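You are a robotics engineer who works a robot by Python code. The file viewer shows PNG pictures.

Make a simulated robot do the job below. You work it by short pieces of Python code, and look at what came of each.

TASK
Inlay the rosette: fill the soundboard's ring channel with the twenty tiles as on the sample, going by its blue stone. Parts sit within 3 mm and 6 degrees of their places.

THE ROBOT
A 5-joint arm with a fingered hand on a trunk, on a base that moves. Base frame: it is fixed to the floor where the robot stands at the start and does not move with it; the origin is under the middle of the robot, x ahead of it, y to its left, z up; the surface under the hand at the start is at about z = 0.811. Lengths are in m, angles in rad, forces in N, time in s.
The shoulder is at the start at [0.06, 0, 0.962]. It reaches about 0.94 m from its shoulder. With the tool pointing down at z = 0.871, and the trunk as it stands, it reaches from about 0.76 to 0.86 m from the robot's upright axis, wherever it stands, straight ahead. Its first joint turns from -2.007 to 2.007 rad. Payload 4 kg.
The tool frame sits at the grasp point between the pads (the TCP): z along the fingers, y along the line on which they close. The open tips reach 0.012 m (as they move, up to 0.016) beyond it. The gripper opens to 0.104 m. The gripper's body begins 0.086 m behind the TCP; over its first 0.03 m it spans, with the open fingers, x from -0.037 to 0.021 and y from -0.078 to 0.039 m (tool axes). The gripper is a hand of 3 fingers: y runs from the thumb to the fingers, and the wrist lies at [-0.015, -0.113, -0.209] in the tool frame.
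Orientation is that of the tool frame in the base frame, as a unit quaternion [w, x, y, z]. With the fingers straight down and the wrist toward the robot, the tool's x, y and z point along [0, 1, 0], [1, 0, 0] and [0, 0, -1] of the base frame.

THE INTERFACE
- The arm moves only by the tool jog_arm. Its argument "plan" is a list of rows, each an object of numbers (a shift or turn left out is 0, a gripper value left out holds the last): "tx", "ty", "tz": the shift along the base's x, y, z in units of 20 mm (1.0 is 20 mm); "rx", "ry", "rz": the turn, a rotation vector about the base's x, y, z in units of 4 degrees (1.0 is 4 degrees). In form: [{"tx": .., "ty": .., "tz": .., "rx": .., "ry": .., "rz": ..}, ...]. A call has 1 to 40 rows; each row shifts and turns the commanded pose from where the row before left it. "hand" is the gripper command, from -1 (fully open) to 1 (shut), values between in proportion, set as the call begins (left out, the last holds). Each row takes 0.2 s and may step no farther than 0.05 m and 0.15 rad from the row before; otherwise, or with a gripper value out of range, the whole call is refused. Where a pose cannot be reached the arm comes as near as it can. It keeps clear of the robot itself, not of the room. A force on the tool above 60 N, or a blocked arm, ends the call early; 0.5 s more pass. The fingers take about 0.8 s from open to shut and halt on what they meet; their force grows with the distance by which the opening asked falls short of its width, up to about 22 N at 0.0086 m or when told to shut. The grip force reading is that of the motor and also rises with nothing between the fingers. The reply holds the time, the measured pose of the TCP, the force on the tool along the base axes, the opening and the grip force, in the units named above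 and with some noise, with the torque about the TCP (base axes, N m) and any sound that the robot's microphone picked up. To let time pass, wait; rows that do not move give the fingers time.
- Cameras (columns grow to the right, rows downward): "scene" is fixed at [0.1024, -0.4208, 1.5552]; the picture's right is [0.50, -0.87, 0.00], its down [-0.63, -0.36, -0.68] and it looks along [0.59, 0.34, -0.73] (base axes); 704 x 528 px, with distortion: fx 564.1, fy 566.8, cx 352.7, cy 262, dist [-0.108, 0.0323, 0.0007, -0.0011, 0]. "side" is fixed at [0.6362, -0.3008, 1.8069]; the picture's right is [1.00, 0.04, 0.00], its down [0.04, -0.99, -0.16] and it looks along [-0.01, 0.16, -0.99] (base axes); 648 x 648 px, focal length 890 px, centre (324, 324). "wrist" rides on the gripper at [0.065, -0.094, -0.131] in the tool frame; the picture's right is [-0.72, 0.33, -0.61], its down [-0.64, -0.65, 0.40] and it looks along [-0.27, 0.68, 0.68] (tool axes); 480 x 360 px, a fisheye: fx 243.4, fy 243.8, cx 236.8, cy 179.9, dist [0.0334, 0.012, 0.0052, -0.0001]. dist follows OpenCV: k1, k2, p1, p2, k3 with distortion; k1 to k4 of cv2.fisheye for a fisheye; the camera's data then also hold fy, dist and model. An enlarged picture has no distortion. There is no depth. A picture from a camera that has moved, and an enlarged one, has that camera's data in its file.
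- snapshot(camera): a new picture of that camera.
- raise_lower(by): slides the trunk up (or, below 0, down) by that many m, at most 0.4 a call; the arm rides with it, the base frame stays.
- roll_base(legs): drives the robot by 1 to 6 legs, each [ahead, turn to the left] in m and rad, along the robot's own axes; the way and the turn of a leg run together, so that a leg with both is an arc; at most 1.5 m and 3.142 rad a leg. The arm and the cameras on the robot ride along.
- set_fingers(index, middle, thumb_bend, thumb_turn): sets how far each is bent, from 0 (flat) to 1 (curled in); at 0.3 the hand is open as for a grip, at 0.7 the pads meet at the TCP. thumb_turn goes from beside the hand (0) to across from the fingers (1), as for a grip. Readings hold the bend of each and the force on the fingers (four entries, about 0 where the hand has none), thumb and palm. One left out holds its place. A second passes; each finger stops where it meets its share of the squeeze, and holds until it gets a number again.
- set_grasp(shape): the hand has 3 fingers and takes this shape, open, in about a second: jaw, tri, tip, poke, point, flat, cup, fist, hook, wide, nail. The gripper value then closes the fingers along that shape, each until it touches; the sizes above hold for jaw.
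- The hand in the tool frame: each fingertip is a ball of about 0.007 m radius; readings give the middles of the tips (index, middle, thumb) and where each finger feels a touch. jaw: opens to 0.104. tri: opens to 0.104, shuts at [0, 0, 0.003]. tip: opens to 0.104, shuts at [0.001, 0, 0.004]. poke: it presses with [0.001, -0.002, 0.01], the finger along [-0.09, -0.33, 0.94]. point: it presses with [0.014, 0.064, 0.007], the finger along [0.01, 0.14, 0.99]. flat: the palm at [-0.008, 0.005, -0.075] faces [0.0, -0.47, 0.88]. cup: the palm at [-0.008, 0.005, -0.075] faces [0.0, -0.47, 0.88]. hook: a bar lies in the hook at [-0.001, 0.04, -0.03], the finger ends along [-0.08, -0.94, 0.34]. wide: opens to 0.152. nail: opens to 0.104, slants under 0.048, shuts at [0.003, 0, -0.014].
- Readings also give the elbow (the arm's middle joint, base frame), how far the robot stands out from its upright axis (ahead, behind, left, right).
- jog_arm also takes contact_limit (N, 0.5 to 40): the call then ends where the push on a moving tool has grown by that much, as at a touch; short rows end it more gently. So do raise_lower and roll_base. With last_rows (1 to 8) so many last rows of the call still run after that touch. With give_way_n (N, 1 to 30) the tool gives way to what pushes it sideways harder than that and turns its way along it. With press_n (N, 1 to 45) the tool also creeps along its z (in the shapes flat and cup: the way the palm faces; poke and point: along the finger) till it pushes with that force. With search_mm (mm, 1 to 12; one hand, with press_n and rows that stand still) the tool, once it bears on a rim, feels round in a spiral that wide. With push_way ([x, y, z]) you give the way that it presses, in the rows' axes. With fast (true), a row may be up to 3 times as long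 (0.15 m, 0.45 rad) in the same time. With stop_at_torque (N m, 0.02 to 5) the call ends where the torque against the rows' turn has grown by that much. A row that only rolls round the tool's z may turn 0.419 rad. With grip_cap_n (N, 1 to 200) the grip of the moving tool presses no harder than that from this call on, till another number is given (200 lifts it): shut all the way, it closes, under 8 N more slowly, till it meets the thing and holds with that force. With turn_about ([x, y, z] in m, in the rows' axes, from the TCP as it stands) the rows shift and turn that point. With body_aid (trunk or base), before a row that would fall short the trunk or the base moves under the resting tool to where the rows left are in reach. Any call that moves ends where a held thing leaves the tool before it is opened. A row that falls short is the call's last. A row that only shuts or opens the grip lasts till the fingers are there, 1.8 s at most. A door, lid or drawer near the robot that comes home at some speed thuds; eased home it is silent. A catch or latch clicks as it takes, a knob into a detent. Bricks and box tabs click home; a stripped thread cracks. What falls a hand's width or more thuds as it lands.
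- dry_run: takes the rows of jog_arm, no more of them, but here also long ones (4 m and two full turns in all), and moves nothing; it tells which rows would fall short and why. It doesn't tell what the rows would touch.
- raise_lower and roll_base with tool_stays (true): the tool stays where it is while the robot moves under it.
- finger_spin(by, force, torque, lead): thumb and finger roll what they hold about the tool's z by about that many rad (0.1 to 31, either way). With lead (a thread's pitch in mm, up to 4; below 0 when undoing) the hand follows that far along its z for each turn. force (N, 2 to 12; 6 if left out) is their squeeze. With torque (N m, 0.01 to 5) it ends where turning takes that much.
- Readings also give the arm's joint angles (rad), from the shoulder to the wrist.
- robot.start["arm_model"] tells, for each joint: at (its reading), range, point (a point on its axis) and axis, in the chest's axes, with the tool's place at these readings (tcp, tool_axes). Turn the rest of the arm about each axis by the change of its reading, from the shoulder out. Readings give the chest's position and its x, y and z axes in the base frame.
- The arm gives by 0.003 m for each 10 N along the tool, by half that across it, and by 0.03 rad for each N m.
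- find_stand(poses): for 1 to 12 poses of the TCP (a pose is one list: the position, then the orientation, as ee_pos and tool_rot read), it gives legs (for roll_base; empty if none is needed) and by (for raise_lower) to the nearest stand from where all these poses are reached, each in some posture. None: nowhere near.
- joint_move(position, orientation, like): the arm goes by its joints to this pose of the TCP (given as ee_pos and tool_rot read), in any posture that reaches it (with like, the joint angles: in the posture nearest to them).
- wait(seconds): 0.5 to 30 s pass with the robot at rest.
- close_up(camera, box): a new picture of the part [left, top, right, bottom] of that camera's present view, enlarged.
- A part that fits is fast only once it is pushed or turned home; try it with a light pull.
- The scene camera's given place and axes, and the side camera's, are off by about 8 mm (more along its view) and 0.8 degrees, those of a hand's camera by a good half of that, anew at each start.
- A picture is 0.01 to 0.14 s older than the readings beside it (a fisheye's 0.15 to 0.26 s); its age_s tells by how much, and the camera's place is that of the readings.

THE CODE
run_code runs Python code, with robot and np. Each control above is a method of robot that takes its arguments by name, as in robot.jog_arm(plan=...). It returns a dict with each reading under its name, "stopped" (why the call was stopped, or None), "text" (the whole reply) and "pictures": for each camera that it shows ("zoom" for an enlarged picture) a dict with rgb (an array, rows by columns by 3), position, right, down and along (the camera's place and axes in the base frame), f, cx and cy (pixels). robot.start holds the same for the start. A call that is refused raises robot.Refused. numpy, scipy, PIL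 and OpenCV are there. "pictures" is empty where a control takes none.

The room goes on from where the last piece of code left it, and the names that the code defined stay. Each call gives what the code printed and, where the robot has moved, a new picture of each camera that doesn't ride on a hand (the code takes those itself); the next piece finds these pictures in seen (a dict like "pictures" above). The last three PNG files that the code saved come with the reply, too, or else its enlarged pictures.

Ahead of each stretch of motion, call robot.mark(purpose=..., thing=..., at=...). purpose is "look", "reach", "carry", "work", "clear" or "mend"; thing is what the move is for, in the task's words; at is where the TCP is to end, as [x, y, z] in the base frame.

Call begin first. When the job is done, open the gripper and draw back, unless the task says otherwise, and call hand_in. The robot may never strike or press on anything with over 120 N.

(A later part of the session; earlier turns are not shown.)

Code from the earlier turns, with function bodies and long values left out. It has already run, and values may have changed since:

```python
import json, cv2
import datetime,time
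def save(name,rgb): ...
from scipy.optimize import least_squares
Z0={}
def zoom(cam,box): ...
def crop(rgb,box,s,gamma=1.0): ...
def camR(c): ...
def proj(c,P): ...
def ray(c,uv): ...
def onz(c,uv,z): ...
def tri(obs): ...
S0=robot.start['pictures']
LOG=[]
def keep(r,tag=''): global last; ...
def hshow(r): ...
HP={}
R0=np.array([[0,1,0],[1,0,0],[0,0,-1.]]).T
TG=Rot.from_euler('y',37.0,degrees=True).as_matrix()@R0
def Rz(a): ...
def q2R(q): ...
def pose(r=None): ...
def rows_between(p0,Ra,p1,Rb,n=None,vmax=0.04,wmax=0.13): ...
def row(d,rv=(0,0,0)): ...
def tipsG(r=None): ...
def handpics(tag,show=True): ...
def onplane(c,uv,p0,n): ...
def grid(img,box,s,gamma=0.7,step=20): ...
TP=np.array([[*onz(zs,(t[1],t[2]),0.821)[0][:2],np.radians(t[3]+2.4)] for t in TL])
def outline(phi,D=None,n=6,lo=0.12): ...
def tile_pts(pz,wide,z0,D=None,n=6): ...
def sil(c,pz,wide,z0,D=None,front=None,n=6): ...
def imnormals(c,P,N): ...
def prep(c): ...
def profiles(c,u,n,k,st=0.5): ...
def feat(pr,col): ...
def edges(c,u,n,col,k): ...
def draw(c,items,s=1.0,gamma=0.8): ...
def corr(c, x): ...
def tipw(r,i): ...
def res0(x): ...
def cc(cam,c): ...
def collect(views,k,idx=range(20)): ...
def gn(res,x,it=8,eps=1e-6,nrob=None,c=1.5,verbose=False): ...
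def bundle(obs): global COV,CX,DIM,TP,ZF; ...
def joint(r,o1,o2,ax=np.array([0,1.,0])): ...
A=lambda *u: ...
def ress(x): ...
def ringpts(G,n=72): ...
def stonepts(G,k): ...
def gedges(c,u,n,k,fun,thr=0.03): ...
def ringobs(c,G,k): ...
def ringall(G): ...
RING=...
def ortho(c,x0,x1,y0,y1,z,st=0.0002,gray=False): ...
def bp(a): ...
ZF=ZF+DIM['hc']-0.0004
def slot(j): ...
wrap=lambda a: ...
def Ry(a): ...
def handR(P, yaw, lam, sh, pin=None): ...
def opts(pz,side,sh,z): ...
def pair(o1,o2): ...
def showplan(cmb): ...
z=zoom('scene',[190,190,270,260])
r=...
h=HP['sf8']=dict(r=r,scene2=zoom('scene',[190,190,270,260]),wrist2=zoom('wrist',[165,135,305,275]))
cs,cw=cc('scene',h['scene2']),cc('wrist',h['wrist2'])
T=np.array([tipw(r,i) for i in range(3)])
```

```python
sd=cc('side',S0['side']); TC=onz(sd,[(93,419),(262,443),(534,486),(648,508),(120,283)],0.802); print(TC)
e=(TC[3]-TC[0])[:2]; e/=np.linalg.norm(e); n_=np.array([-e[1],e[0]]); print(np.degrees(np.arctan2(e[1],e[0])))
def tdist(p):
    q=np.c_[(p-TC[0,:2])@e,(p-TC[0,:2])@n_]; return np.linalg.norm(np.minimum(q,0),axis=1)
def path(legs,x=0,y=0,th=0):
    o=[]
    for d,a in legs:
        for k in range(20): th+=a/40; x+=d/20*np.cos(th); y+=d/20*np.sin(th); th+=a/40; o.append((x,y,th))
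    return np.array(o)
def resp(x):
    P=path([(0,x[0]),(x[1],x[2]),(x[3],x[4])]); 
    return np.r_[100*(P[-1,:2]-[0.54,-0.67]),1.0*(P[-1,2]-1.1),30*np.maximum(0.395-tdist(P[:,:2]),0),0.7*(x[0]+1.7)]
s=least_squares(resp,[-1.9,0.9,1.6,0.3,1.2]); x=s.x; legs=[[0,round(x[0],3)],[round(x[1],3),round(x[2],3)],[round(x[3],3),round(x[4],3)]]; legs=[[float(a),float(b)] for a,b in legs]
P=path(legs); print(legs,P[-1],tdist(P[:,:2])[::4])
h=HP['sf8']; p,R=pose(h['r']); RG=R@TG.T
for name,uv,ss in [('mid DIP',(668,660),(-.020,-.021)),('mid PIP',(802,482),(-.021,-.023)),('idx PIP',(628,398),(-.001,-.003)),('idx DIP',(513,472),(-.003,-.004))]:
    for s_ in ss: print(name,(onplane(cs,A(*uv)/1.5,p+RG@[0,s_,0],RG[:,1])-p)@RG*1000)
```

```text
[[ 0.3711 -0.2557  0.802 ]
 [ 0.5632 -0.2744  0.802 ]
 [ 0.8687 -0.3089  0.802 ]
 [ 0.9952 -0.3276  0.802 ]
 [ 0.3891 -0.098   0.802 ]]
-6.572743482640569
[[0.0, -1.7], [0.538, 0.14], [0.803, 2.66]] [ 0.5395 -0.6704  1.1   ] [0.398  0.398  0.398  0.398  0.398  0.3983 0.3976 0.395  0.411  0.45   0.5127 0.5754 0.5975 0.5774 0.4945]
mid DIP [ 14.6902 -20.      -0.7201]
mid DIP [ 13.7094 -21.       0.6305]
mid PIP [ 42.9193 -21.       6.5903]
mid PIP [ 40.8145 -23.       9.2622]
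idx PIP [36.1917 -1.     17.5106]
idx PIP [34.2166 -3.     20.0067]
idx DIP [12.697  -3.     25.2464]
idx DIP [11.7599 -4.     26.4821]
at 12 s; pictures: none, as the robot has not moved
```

```python
r=keep(robot.set_fingers(thumb_bend=0.71,thumb_turn=0.76),'sf9'); hshow(r); print(tipsG()*1000)
robot.mark(purpose='reach',thing='tiles and ring (drive to the long side of the bench)',at=[0.744,-0.235,1.01])
r=keep(robot.roll_base(legs=legs),'drive'); print(r['text']); print(tipsG()*1000)
```

```text
stopped None bend [0.96, 0.73, 0.71, 0.82] w 0.0417 F [0.0, 0.0, 0.0, 0.0, 0.0, 0.1]
[[ 0.0052 -0.0106 -0.0505]
 [-0.0102  0.0016 -0.0015]
 [ 0.0296 -0.0082  0.    ]]
[[ 21.9261   5.2     46.7103]
 [  2.1805 -10.2      0.235 ]
 [ -6.5488  29.6      4.9349]]
clock: 18.6
ee_pos: [0.4668, -0.1108, 1.0101]
tool_rot: [-0.251, 0.753, 0.578, -0.192]
wrist_force: [-0.2, 0.0, 1.2]
wrist_torque: [0.03, 0.02, -0.01]
grip_width: 0.0454
finger_force: 0.1
shape: fingers
bend: [1.0, 0.73, 0.78, 0.8]
finger forces: [0.1, 0.0, 0.0, 0.1, 0.0, 0.0]
fingertips: [[0.0051, -0.0045, -0.0582], [-0.0102, 0.0016, -0.0015], [0.0289, -0.0029, -0.0019]]
joint angles: [0.0, 0.19, 0.0, 1.604, 0.0, 1.346, -0.002]
elbow: [0.1544, -0.043, 1.287]
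trunk travel left (down, up): [-0.475, 0.515]
robot x, y, heading: [-0.0035, 0.0006, -0.258]
stands out: [0.566, 0.286, 0.326, 0.326]
chest position: [-0.0001, -0.0009, 0.9613]
chest axes: [[0.966, -0.2587, 0.0], [0.2587, 0.966, -0.0001], [0.0, 0.0001, 1.0]]
stops so far: 1
stopped in leg 1: the robot was blocked (the scanner: something stands in the base's way); the commanded pose is now the measured one
[[ 31.4318   5.1     49.1888]
 [  2.1805 -10.2      0.235 ]
 [ -1.1726  28.9      3.2627]]
at 19 s; pictures: scene, side
```

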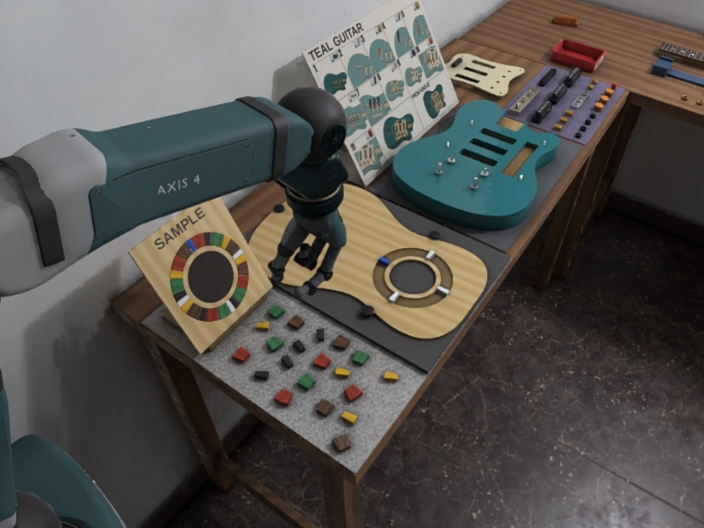

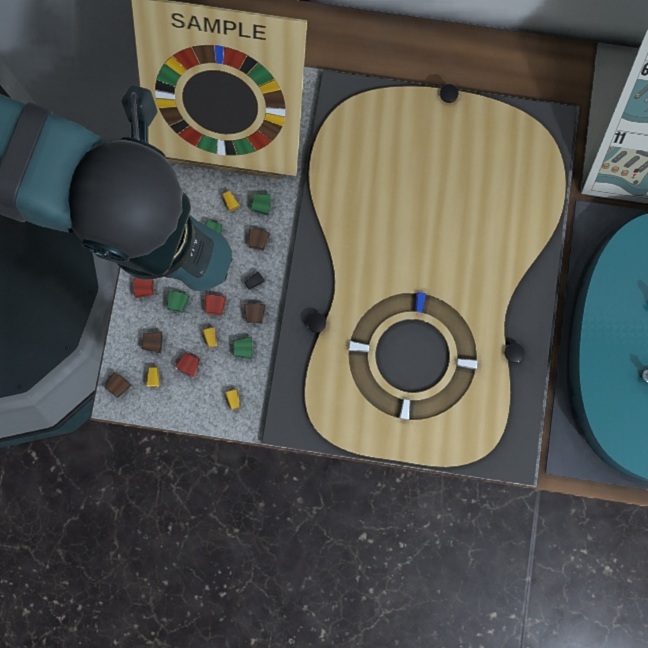

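```python
w=robot.snapshot(camera='wrist')['pictures']['wrist']; W1=w
z=zoom('wrist',[0,130,200,359])
save('a.png',crop(w['rgb'],[0,0,480,360],2.2,0.6)); save('b.png',crop(z['rgb'],[0,0,z['rgb'].shape[1],z['rgb'].shape[0]],2,0.6))
sc=cc('scene',S0['scene'])
print('floor/wall line',onz(sc,[(152,521),(200,480),(250,428)],0.0), onz(sc,[(160,500),(195,460),(245,420)],0.08))
print('table back edge',onz(sd,[(310,8),(450,25),(600,42)],0.802), onz(sc,[(112,302),(300,158)],0.802))
```

```text
floor/wall line [[0.2687 0.3313 0.    ]
 [0.4276 0.2905 0.    ]
 [0.6314 0.2621 0.    ]] [[0.3126 0.3122 0.08  ]
 [0.4481 0.3031 0.08  ]
 [0.6171 0.2551 0.08  ]]
table back edge [[0.5934 0.2535 0.802 ]
 [0.7644 0.2384 0.802 ]
 [0.9462 0.2239 0.802 ]] [[0.4268 0.2754 0.802 ]
 [0.9452 0.212  0.802 ]]
at 19 s; pictures: a.png, b.png
```

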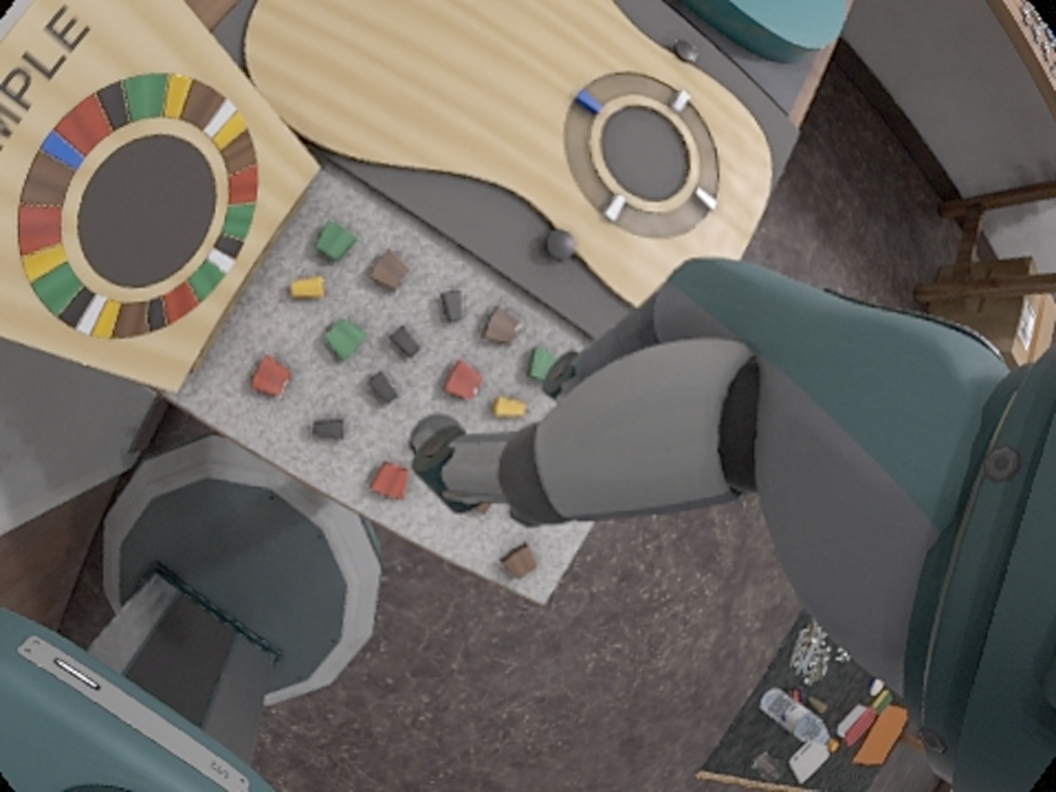

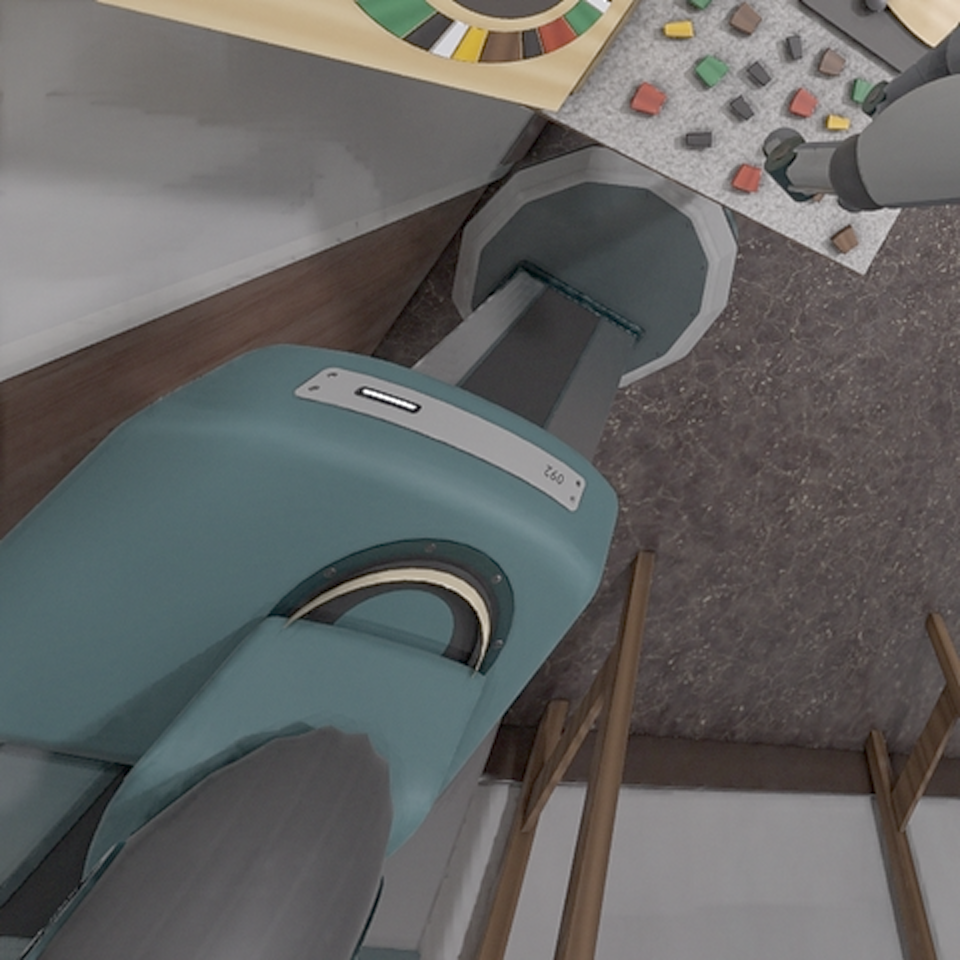

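```python
cz=cc('wrist',z); cw=cc('wrist',W1)
print('wall foot',onz(cz,np.array([(375,355),(420,285),(470,215),(497,185)])/2,0.0))
print('rear bench legs',onz(cz,np.array([(645,552),(558,702),(935,617),(877,735)])/2,0.0))
print('rear wall',onz(cz,np.array([(500,725),(850,752)])/2,0.0))
rim=np.array([(455,290),(462,235),(517,168),(590,148),(728,208),(738,250),(728,305),(690,352),(620,388)])/2
rimS=[(0,149),(55,152),(95,175),(125,205),(90,395),(45,430),(0,441)]
for zz in(0.2,0.3,0.4):
    print(zz,onz(cz,rim,zz)[:,:2].round(3).tolist()); print('   side',onz(sd,rimS,zz)[:,:2].round(3).tolist())
def floorpic(c,z_):
    im=ortho(c,-1.4,1.6,-1.9,0.6,z_,0.004).copy()
    for x in np.arange(-1,1.6,0.5): cv2.line(im,(int((x+1.4)/.004),0),(int((x+1.4)/.004),625),(255,255,0),1)
    for y in np.arange(-1.5,0.6,0.5): cv2.line(im,(0,int((0.6-y)/.004)),(750,int((0.6-y)/.004)),(255,255,0),1)
    return im
save('a.png',crop(floorpic(cw,0.0),[0,0,750,625],1.3,0.6))
zb=zoom('side',[0,130,200,460]); save('b.png',crop(zb['rgb'],[0,0,648,648],1.2,0.6))
```

```text
wall foot [[-0.4339  0.3837  0.    ]
 [-0.2529  0.3699  0.    ]
 [-0.0622  0.3464  0.    ]
 [ 0.0263  0.3255  0.    ]]
rear bench legs [[-0.8303 -0.4268  0.    ]
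 [-1.2626 -0.3823 -0.    ]
 [-0.9692 -1.5625  0.    ]
 [-1.4035 -1.5213  0.    ]]
rear wall [[-1.3221 -0.263   0.    ]
 [-1.4596 -1.4345  0.    ]]
0.2 [[-0.12, 0.241], [-0.011, 0.275], [0.15, 0.244], [0.241, 0.141], [0.224, -0.184], [0.138, -0.25], [0.005, -0.286], [-0.126, -0.251], [-0.242, -0.14]]
   side [[-0.006, 0.273], [0.098, 0.271], [0.178, 0.229], [0.239, 0.173], [0.204, -0.185], [0.128, -0.251], [0.049, -0.274]]
0.3 [[-0.057, 0.211], [0.04, 0.242], [0.185, 0.214], [0.266, 0.121], [0.251, -0.17], [0.174, -0.229], [0.055, -0.262], [-0.063, -0.23], [-0.167, -0.131]]
   side [[0.033, 0.237], [0.132, 0.236], [0.206, 0.196], [0.264, 0.144], [0.231, -0.192], [0.16, -0.255], [0.086, -0.276]]
0.4 [[0.005, 0.182], [0.091, 0.209], [0.219, 0.184], [0.292, 0.102], [0.278, -0.156], [0.21, -0.208], [0.104, -0.237], [0.0, -0.21], [-0.092, -0.121]]
   side [[0.073, 0.202], [0.165, 0.2], [0.235, 0.163], [0.288, 0.114], [0.258, -0.2], [0.191, -0.258], [0.122, -0.278]]
at 19 s; pictures: a.png, b.png
```

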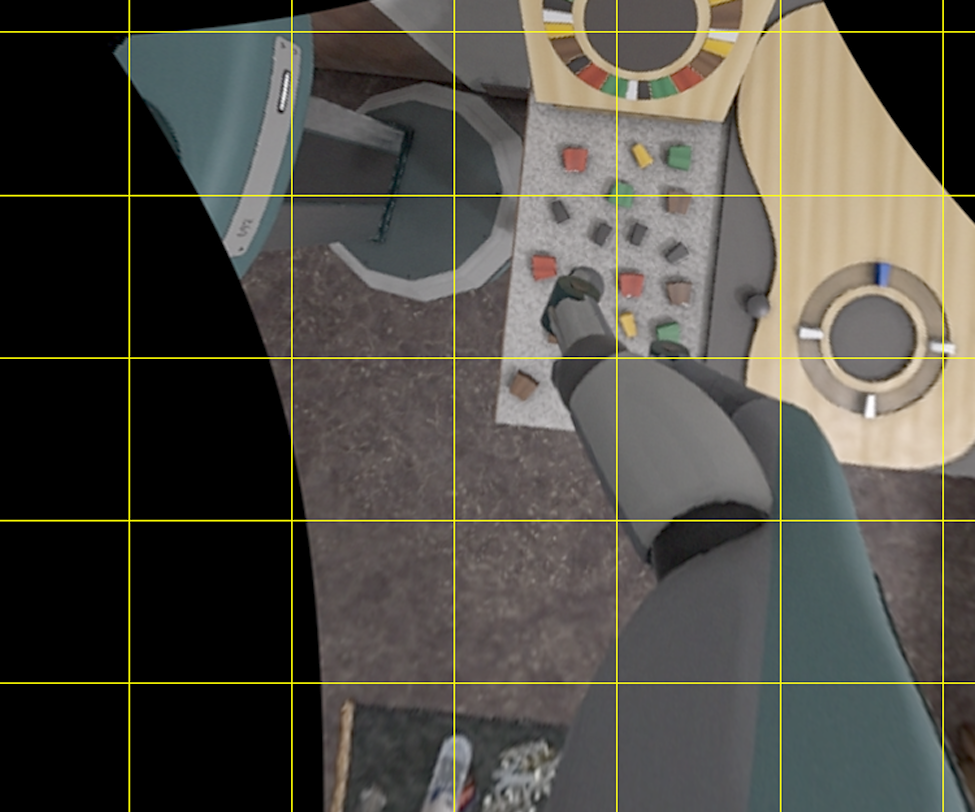

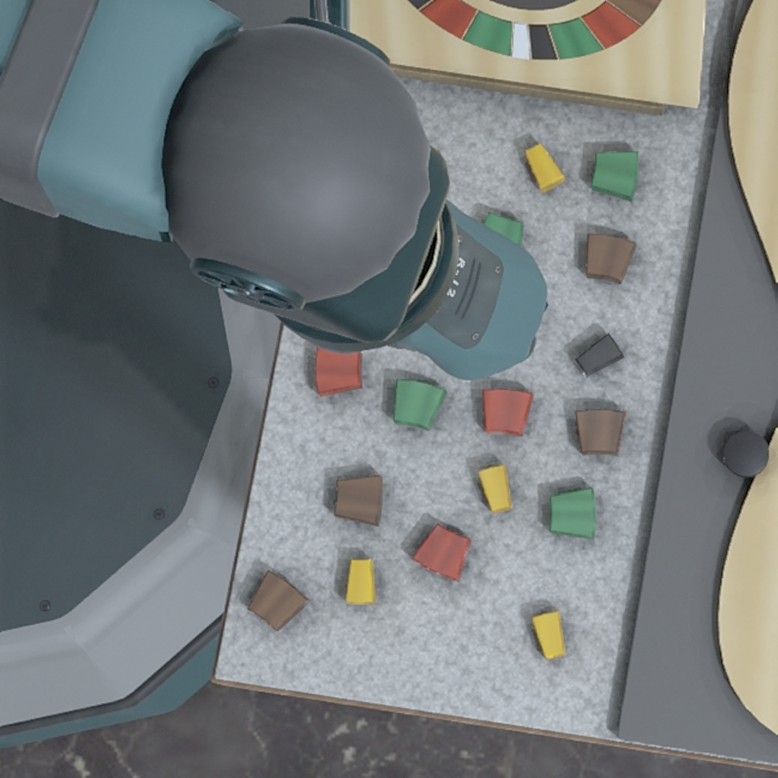

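```python
x0,y0,th0=last['robot x, y, heading']
def mk(x): return [(0.05,-0.13),(0.02,x[0]),(x[1],x[2]),(x[3],x[4])]
def resp(x):
    P=path(mk(x),x0,y0,th0)
    return np.r_[100*(P[-1,:2]-[0.54,-0.67]),1.0*(P[-1,2]-1.1),30*np.maximum(0.39-tdist(P[50:,:2]),0),5*(x[0]+1.5),0.5*(x[1]-0.45)]
x=least_squares(resp,[-1.5,0.5,0.2,0.8,2.6]).x; legs=[[round(float(a),3),round(float(b),3)] for a,b in mk(x)]
P=path(legs,x0,y0,th0); print(legs,P[-1],P[:,:2].min(0),tdist(P[:,:2])[::4])
robot.mark(purpose='reach',thing='tiles and ring (drive to the long side of the bench)',at=[0.744,-0.235,1.01])
r=keep(robot.roll_base(legs=legs),'drive'); print(r['text']); print(tipsG()*1000)
```

```text
[[0.05, -0.13], [0.02, -1.502], [0.434, 0.076], [0.954, 2.929]] [ 0.5402 -0.6706  1.115 ] [-0.0781 -0.8526] [0.399  0.3892 0.3793 0.3696 0.3599 0.3517 0.3482 0.3454 0.3436 0.3429 0.3475 0.3642 0.3796 0.4042 0.4435 0.5083 0.5913 0.6239 0.6036 0.5132]
clock: 32.2
ee_pos: [0.7581, -0.2861, 1.0105]
tool_rot: [-0.082, 0.247, 0.916, -0.305]
wrist_force: [0.0, -0.4, 0.8]
wrist_torque: [0.0, 0.0, 0.01]
grip_width: 0.0454
finger_force: 0.1
shape: fingers
bend: [1.0, 0.73, 0.78, 0.8]
finger forces: [0.0, 0.0, 0.0, 0.0, 0.0, 0.0]
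fingertips: [[0.0051, -0.0045, -0.0582], [-0.0102, 0.0016, -0.0015], [0.0289, -0.0029, -0.0019]]
joint angles: [0.0, 0.19, 0.0, 1.604, 0.0, 1.344, -0.002]
elbow: [0.6092, -0.5688, 1.2889]
trunk travel left (down, up): [-0.475, 0.515]
robot x, y, heading: [0.5299, -0.712, 1.047]
stands out: [0.567, 0.286, 0.326, 0.326]
chest position: [0.5284, -0.7085, 0.9623]
chest axes: [[0.503, 0.8643, -0.0002], [-0.8643, 0.503, -0.0001], [0.0, 0.0002, 1.0]]
stops so far: 1
cut short: leg 4
[[ 31.4318   5.1     49.1888]
 [  2.1805 -10.2      0.235 ]
 [ -1.1726  28.9      3.2627]]
at 32 s; pictures: scene, side
```

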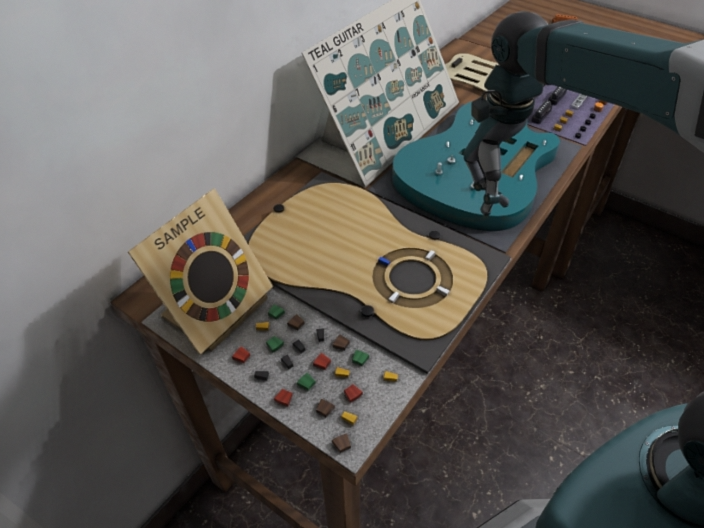

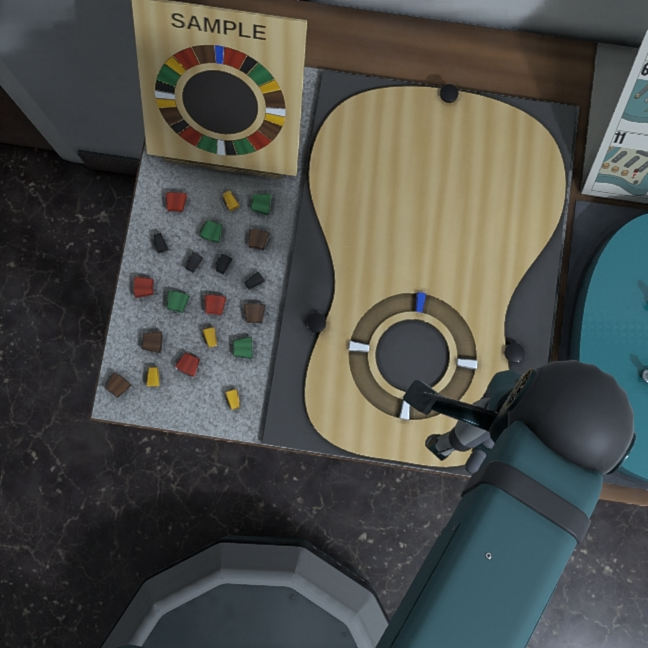

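```python
def around(cam,P,w=40,h=None):
    c=cc(cam,S0[cam]) if cam!='wrist' else cc(cam,robot.snapshot(camera='wrist')['pictures']['wrist'])
    u=proj(c,P)[0]; H,W=c['rgb'].shape[:2]; h=h or w*H/W
    x0=min(max(0,u[0]-w),W-2*w); y0=min(max(0,u[1]-h),H-2*h)
    return zoom(cam,[round(x0),round(y0),round(x0+2*w),round(y0+2*h)])
r=last; T=np.array([tipw(r,i) for i in range(3)])
h=HP['stand']=dict(r=r,scene=around('scene',T.mean(0),45),side=around('side',T.mean(0),54),ring=around('wrist',[RING['x'],RING['y'],RING['z']],75),full=robot.snapshot(camera='wrist')['pictures']['wrist'])
save('a.png',draw(cc('scene',h['scene']),[(T,(0,255,255))],1.4,0.6)); save('b.png',draw(cc('side',h['side']),[(T,(0,255,255))],1.1,0.6))
save('c.png',draw(cc('wrist',h['ring']),[(ringall(RING),(0,255,255))],2,0.8))
```

```text
at 32 s; pictures: a.png, b.png, c.png
```

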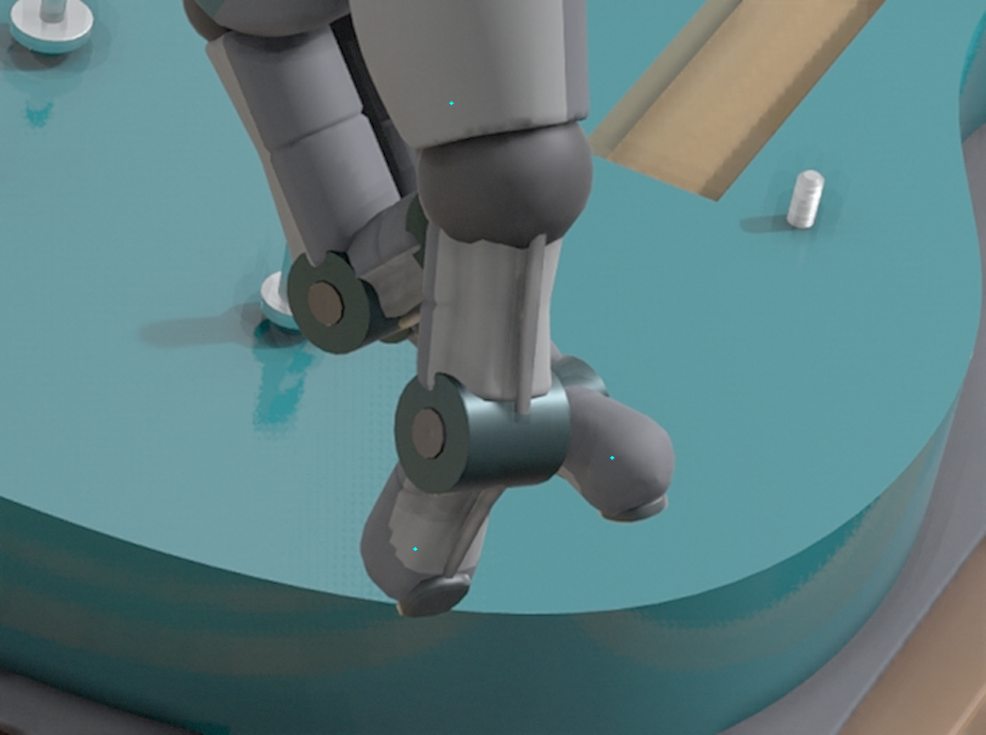

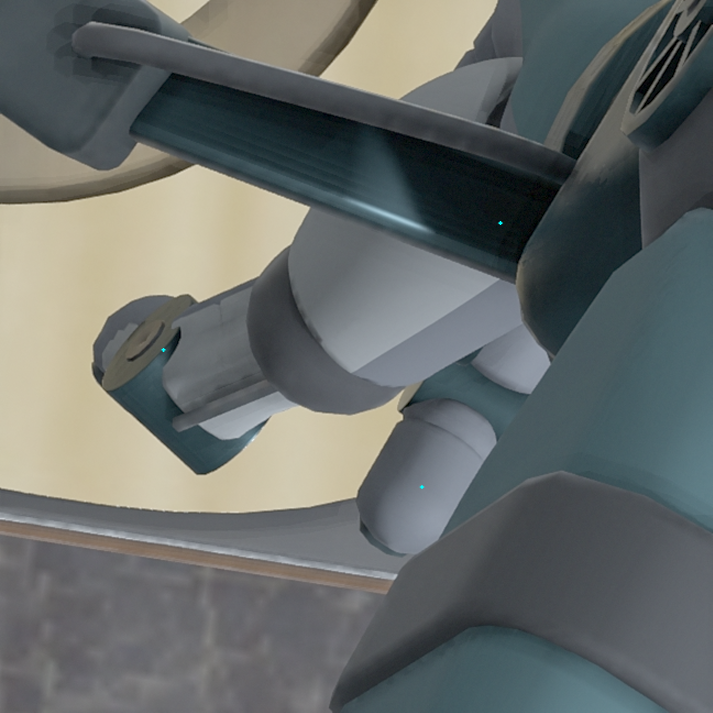

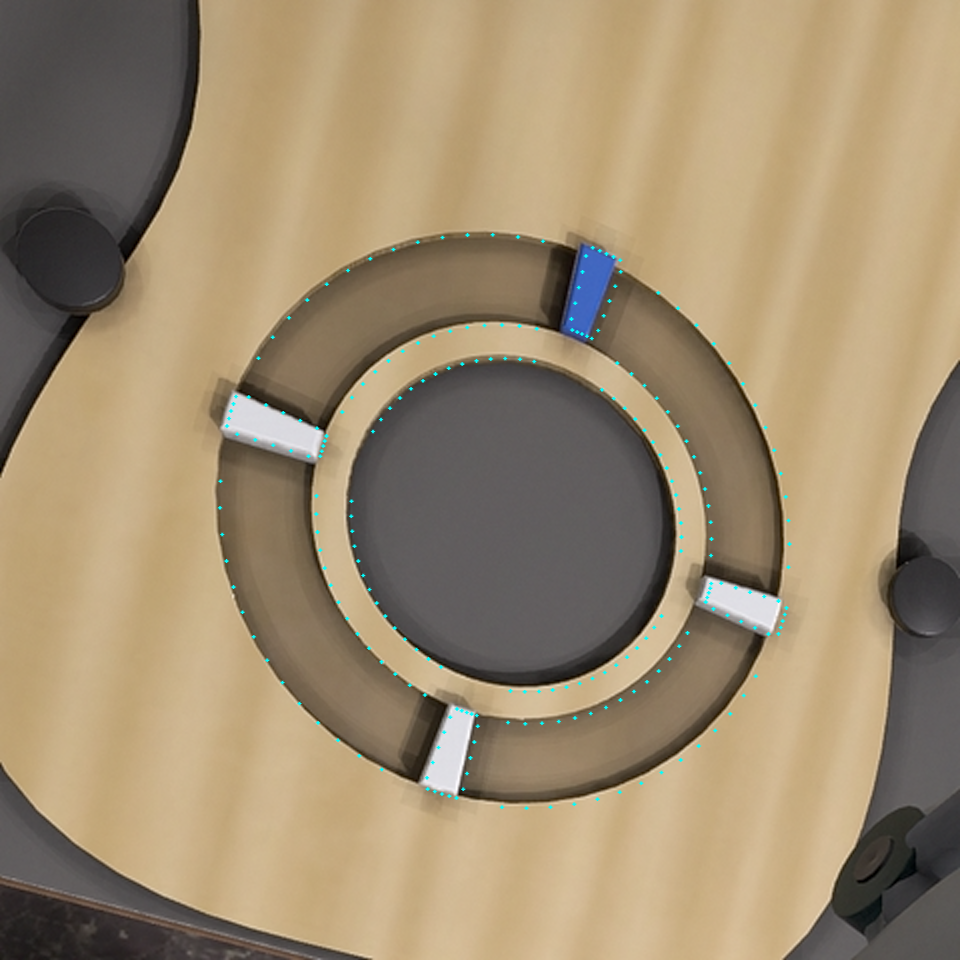

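```python
robot.mark(purpose='reach',thing='tiles and ring (last of the drive)',at=[0.66,-0.18,1.01])
r=keep(robot.roll_base(legs=[[0.06,0.25]]),'drive2'); print(r['text'])
def shoulder(r=None):
    r=r or last; return np.array(r['chest position'])+np.array(r['chest axes']).T@[0.06,0,0]
print(np.array(r['chest axes']),shoulder())
```

```text
clock: 33.9
ee_pos: [0.6693, -0.187, 1.0098]
tool_rot: [-0.043, 0.13, 0.94, -0.313]
wrist_force: [0.0, 0.2, 0.1]
wrist_torque: [-0.02, -0.01, -0.01]
grip_width: 0.0454
finger_force: 0.0
shape: fingers
bend: [1.0, 0.73, 0.78, 0.8]
finger forces: [0.1, 0.0, 0.1, 0.1, 0.0, 0.0]
fingertips: [[0.0051, -0.0045, -0.0582], [-0.0102, 0.0016, -0.0015], [0.0289, -0.0029, -0.0019]]
joint angles: [0.002, 0.19, 0.0, 1.604, 0.0, 1.346, -0.002]
elbow: [0.5976, -0.4999, 1.2876]
trunk travel left (down, up): [-0.475, 0.515]
robot x, y, heading: [0.5526, -0.6538, 1.3]
stands out: [0.566, 0.286, 0.326, 0.326]
chest position: [0.552, -0.6531, 0.9632]
chest axes: [[0.2704, 0.9627, 0.0001], [-0.9627, 0.2704, -0.0001], [-0.0001, -0.0001, 1.0]]
stops so far: 1
[[ 0.2704  0.9627  0.0001]
 [-0.9627  0.2704 -0.0001]
 [-0.0001 -0.0001  1.    ]] [ 0.5682 -0.5953  0.9632]
at 34 s; pictures: scene, side
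```

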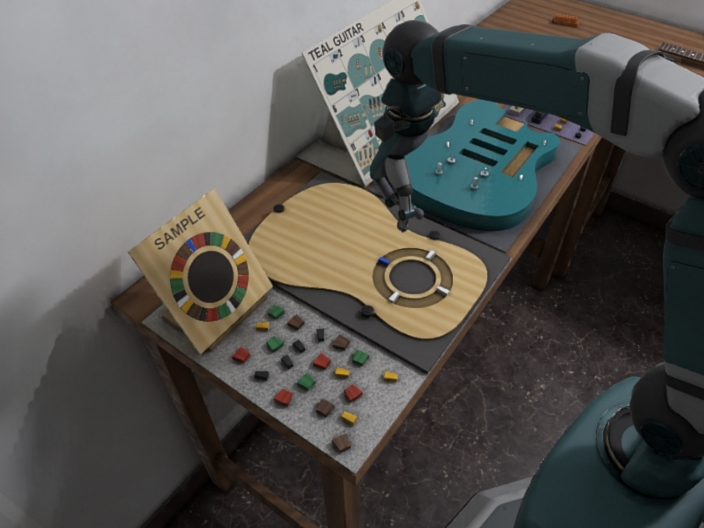

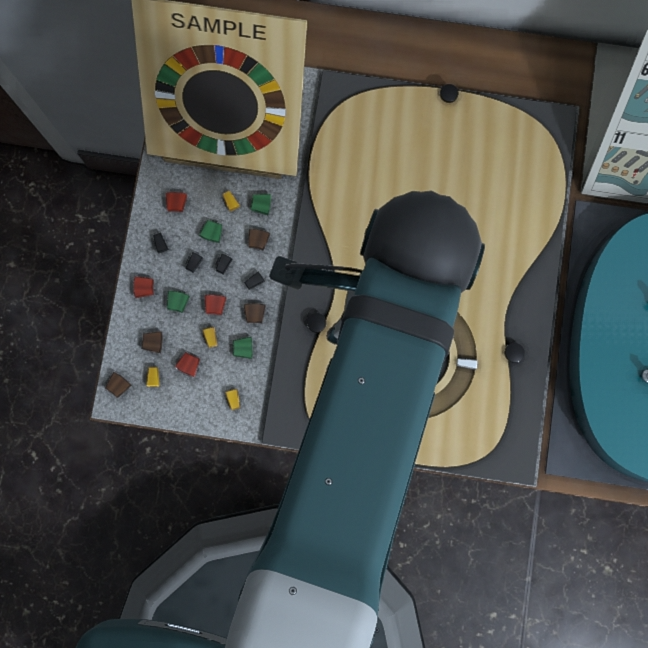

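```python
r=last; T=np.array([tipw(r,i) for i in range(3)])
h=HP['stand2']=dict(r=r,ring=around('wrist',[RING['x'],RING['y'],RING['z']],75),t1=around('wrist',[0.5,-0.05,0.81],60),t2=around('wrist',[0.48,-0.17,0.81],60),full=robot.snapshot(camera='wrist')['pictures']['wrist'],pinch=around('wrist',(T[1]+T[2])/2,60))
mid=T[1]+(T[2]-T[1])*17.3/39.2; yw=np.arctan2(*(T[1]-T[2])[[1,0]]); gh=np.vstack([tile_pts(np.array([*mid[:2],yw]),True,T[1][2]-0.0085+dz,n=10)[0] for dz in(0,-0.008)])
im=draw(cc('wrist',h['full']),[(gh,(255,0,0))],2.2,0.7)
for x in range(0,480,40): cv2.putText(im,str(x),(int(x*2.2),12),0,0.4,(255,255,0),1); cv2.line(im,(int(x*2.2),0),(int(x*2.2),792),(255,255,0),1)
for y in range(0,360,40): cv2.putText(im,str(y),(0,int(y*2.2)-2),0,0.4,(255,255,0),1); cv2.line(im,(0,int(y*2.2)),(1056,int(y*2.2)),(255,255,0),1)
save('a.png',im); save('b.png',draw(cc('wrist',h['pinch']),[(gh,(255,0,0)),(T,(0,255,255))],2,0.7))
for k in ('stand','stand2'):
    p,R=pose(HP[k]['r']); c=HP[k]['full']; print((c['position']-p)@R, R.T@camR(c))
```

```text
[ 0.0648 -0.0928 -0.1319] [[-0.7187 -0.6416 -0.2679]
 [ 0.328  -0.6526  0.683 ]
 [-0.613   0.403   0.6795]]
[ 0.0644 -0.0946 -0.1333] [[-0.7181 -0.6418 -0.2691]
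 [ 0.328  -0.6531  0.6825]
 [-0.6138  0.4019  0.6795]]
at 34 s; pictures: a.png, b.png
```

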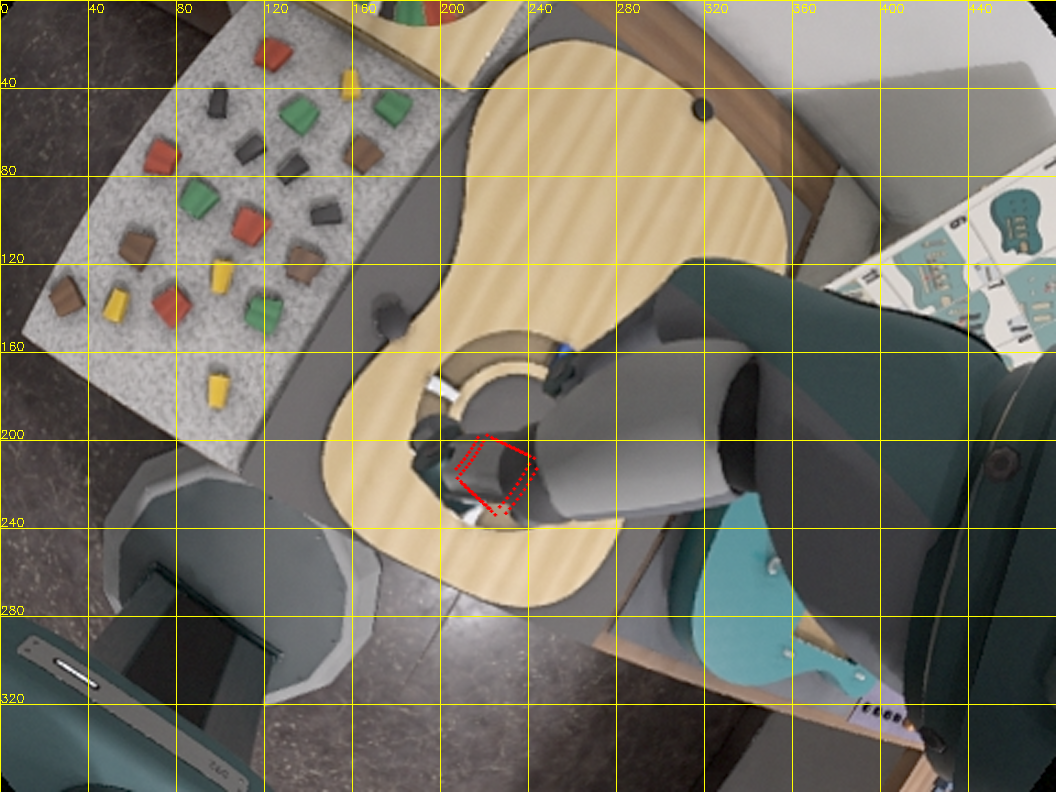

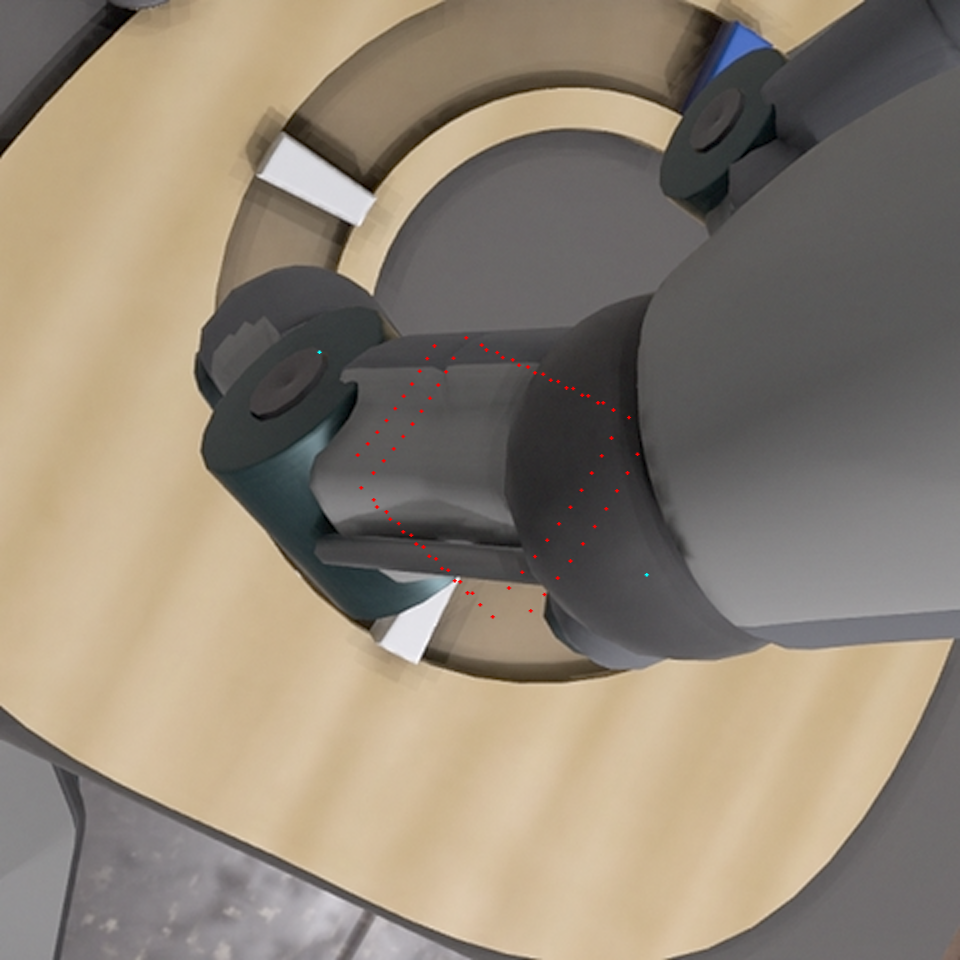

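```python
for k,c in [('start',S0['wrist']),('nail',HP['nail_open']['wrist']),('nail55',HP['nail55']['wrist']),('sf1',HP['sf1']['wrist']),('sf2',HP['sf2']['wrist2']),('sf8',HP['sf8']['wrist2']),('W1',W1),('stand',HP['stand']['full']),('stand2',HP['stand2']['full'])]:
    print(k,repr(c['position']),c['right'][2],c['down'][2],c['along'][2],c['age_s'])
print([ (t,r_['ee_pos']) for t,r_ in LOG])
c=S0['wrist']; print((c['position']-[0.55,0.02,1.071])@R0, R0.T@camR(c))
c=HP['sf2']['wrist2']; print((c['position']-[0.48,0.016,1.01])@TG, TG.T@camR(c))
```

```text
start array([0.4563, 0.0822, 1.2053]) 0.6113 -0.4049 -0.6799 0.179
nail array([0.4563, 0.0822, 1.2053]) 0.6113 -0.405 -0.6799 0.18
nail55 array([0.4826, 0.0786, 1.1724]) 0.2965 0.0689 -0.9526 0.183
sf1 array([0.4845, 0.0795, 1.1726]) 0.2949 0.0678 -0.9532 0.185
sf2 array([0.4845, 0.0795, 1.1726]) 0.2949 0.0678 -0.9532 0.203
sf8 array([0.4845, 0.0795, 1.1726]) 0.2948 0.0678 -0.9532 0.19
W1 array([ 0.4894, -0.049 ,  1.1718]) 0.2949 0.0677 -0.9532 0.189
stand array([ 0.7044, -0.2494,  1.1717]) 0.2944 0.0689 -0.9532 0.176
stand2 array([ 0.6084, -0.1655,  1.1732]) 0.2951 0.0702 -0.9529 0.198
[('start', [0.5499, 0.02, 1.0724]), ('nail', [0.5499, 0.02, 1.0725]), ('nail55', [0.4816, 0.0147, 1.0091]), ('sf1', [0.4803, 0.0155, 1.0115]), ('sf2', [0.4803, 0.0155, 1.0115]), ('sf3', [0.4803, 0.0155, 1.0115]), ('sf4', [0.4803, 0.0155, 1.0115]), ('sf5', [0.4803, 0.0155, 1.0115]), ('sf6', [0.4803, 0.0155, 1.0115]), ('sf7', [0.4803, 0.0155, 1.0115]), ('sf8', [0.4803, 0.0155, 1.0115]), ('sf9', [0.4803, 0.0155, 1.0115]), ('drive', [0.4668, -0.1108, 1.0101]), ('drive', [0.7581, -0.2861, 1.0105]), ('drive2', [0.6693, -0.187, 1.0098])]
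[ 0.0622 -0.0937 -0.1343] [[-0.7197 -0.6418 -0.2648]
 [ 0.3292 -0.6512  0.6838]
 [-0.6113  0.4049  0.68  ]]
[ 0.0635 -0.0943 -0.1326] [[-0.7198 -0.6403 -0.2683]
 [ 0.3244 -0.6519  0.6854]
 [-0.6137  0.4063  0.6769]]
at 34 s; pictures: none, as the robot has not moved
```

```python
import sys
HANDPOLY=np.array([(182,197),(188,187),(202,184),(212,191),(238,188),(246,180),(244,168),(256,155),(270,148),(292,129),(304,114),(326,113),(370,128),(420,140),(460,160),(480,150),(480,360),(412,360),(408,330),(370,305),(342,265),(330,232),(290,238),(258,244),(234,243),(228,235),(208,238),(190,222),(183,212)],np.float32)
_m=np.zeros((360,480),np.uint8); cv2.fillPoly(_m,[HANDPOLY.astype(np.int32)],1); HMASK=cv2.dilate(_m,np.ones((3,3),np.uint8))
FISH={k:S0['wrist'][k] for k in('f','fy','cx','cy','dist','model')}
def seen_by_wrist(c,P):
    u=proj(dict(c,**FISH),P); i=np.round(u).astype(int); ok=(i[:,0]>2)&(i[:,0]<478)&(i[:,1]>2)&(i[:,1]<358)
    i=np.clip(i,0,[479,359]); return ok&(HMASK[i[:,1],i[:,0]]==0)
# felt map from the side camera
FB=(0.37,0.60,-0.28,0.045); FST=0.00025
def feltmap():
    global FM,FV
    X,Y=np.meshgrid(np.arange(FB[0],FB[1],FST),np.arange(FB[3],FB[2],-FST)); P=np.c_[X.ravel(),Y.ravel(),np.full(X.size,ZF)]
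    acc=np.zeros(X.shape,np.float32); wt=acc.copy()
    for z_ in SIDEZ:
        c=cc('side',z_); u=proj(c,P).astype(np.float32); U,V=u[:,0].reshape(X.shape),u[:,1].reshape(X.shape)
        w=np.clip(np.minimum(np.minimum(U,647-U),np.minimum(V,647-V))-2,0,30); g=cv2.remap(z_['rgb'].astype(np.float32).mean(-1),U,V,cv2.INTER_CUBIC); acc+=w*g; wt+=w
    FM=np.log(np.maximum(acc/np.maximum(wt,1e-6),10)); 
    v=np.zeros(X.shape,np.uint8); px=lambda Q:np.round(np.c_[(Q[:,0]-FB[0])/FST,(FB[3]-Q[:,1])/FST]).astype(np.int32)
    cv2.fillPoly(v,[px(onz(cc('side',S0['side']),[(99,414),(149,163),(290,182),(256,437)],ZF))],1); v[wt<1]=0
    FV=v>0
SIDEZ=[Z0['side%d'%i] for i in range(6)]+[zoom('side',b) for b in([120,155,228,263],[200,240,308,348],[100,240,208,348],[170,340,278,448],[88,325,196,433])]
TP0=TP.copy()
def feltobs(c,wrist=True,step=0.011,half=24,sr=10,maxn=60,cen=None,extra=()):
    H,W=c['rgb'].shape[:2]; g=np.log(np.maximum(c['rgb'].astype(np.float32).mean(-1),10))
    xs,ys=np.meshgrid(np.arange(FB[0]+.012,FB[1]-.012,step),np.arange(FB[2]+.012,FB[3]-.012,step)); Q=np.c_[xs.ravel(),ys.ravel(),np.full(xs.size,ZF)]
    Q[:,0]=FB[0]+np.round((Q[:,0]-FB[0])/FST)*FST; Q[:,1]=FB[3]-np.round((FB[3]-Q[:,1])/FST)*FST
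    ok=np.linalg.norm(Q[:,None,:2]-np.vstack([TP0[:,:2],*extra])[None],axis=2).min(1)>0.0185
    ok&=((Q-c['position'])@c['along'])>0.03
    for dx,dy in((1,1),(1,-1),(-1,1),(-1,-1)):
        Qc=Q+[dx*half*FST,dy*half*FST,0]; u=proj(c,Qc); ok&=(u[:,0]>4)&(u[:,0]<W-5)&(u[:,1]>4)&(u[:,1]<H-5)
        ok&=FV[np.round((FB[3]-Qc[:,1])/FST).astype(int),np.round((Qc[:,0]-FB[0])/FST).astype(int)]
        if wrist: ok&=seen_by_wrist(c,Qc)
    Q=Q[ok]
    if cen is not None: Q=Q[np.argsort(np.linalg.norm(Q[:,:2]-cen[:2],axis=1))][:maxn]
    elif len(Q)>maxn: Q=Q[np.linspace(0,len(Q)-1,maxn).astype(int)]
    oP=[];oU=[]; m=half+sr; a=np.arange(-m,m+1)*FST; DX,DY=np.meshgrid(a,-a); bpf=lambda a_:cv2.GaussianBlur(a_,(0,0),1.6)-cv2.GaussianBlur(a_,(0,0),6)
    for q in Q:
        u=proj(c,np.c_[q[0]+DX.ravel(),q[1]+DY.ravel(),np.full(DX.size,ZF)]).astype(np.float32)
        pa=bpf(cv2.remap(g,u[:,0].reshape(DX.shape),u[:,1].reshape(DX.shape),cv2.INTER_CUBIC,borderMode=cv2.BORDER_REPLICATE))
        i,j=int(round((FB[3]-q[1])/FST)),int(round((q[0]-FB[0])/FST)); te=bpf(FM[i-m:i+m+1,j-m:j+m+1].astype(np.float32))[sr:-sr,sr:-sr]
        s=cv2.matchTemplate(np.clip(pa,-.08,.08),np.clip(te,-.08,.08),cv2.TM_CCOEFF_NORMED); y,x=np.unravel_index(s.argmax(),s.shape)
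        if s[y,x]<0.6 or min(x,y)==0 or max(x,y)==2*sr: continue
        fx=x+0.5*(s[y,x-1]-s[y,x+1])/(s[y,x-1]-2*s[y,x]+s[y,x+1]); fy=y+0.5*(s[y-1,x]-s[y+1,x])/(s[y-1,x]-2*s[y,x]+s[y+1,x])
        oP.append(q); oU.append(proj(c,q+[(fx-sr)*FST,-(fy-sr)*FST,0])[0])
    return np.array(oP).reshape(-1,3),np.array(oU).reshape(-1,2)
feltmap()
for name,cam,c0 in[('scene0','scene',Z0['scene0']),('t1','wrist',HP['stand2']['t1']),('t2','wrist',HP['stand2']['t2']),('sf1','wrist',HP['sf1']['wrist']),('w_tiles','wrist',Z0['w_tiles'])]:
    c=cc(cam,c0); t0=time.time(); P,U=feltobs(c,cam=='wrist' and name[0]=='t',sr=14); d=(onz(c,U,ZF)-P)*1000 if len(P) else np.zeros((1,3)); print(name,len(P),np.median(d,0),d.std(0),round(time.time()-t0,2),c0['f'])
save('a.png',np.clip(np.exp(FM)*(0.5+0.5*FV),0,255)[::2,::2])
```

```text
scene0 52 [-0.0922 -0.0701  0.    ] [0.0454 0.0618 0.    ] 0.41 3335.6
t1 52 [ 0.0667 -2.6982  0.    ] [0.4206 0.348  0.    ] 0.3 663.4
t2 60 [ 0.6148 -2.09    0.    ] [0.3921 0.371  0.    ] 0.25 605.3
sf1 34 [-0.1464  0.8184  0.    ] [0.2442 0.1104 0.    ] 0.25 535.0
w_tiles 59 [-0.6861  0.1046  0.    ] [0.1812 0.1095 0.    ] 0.25 540.3
at 34 s; pictures: a.png
```

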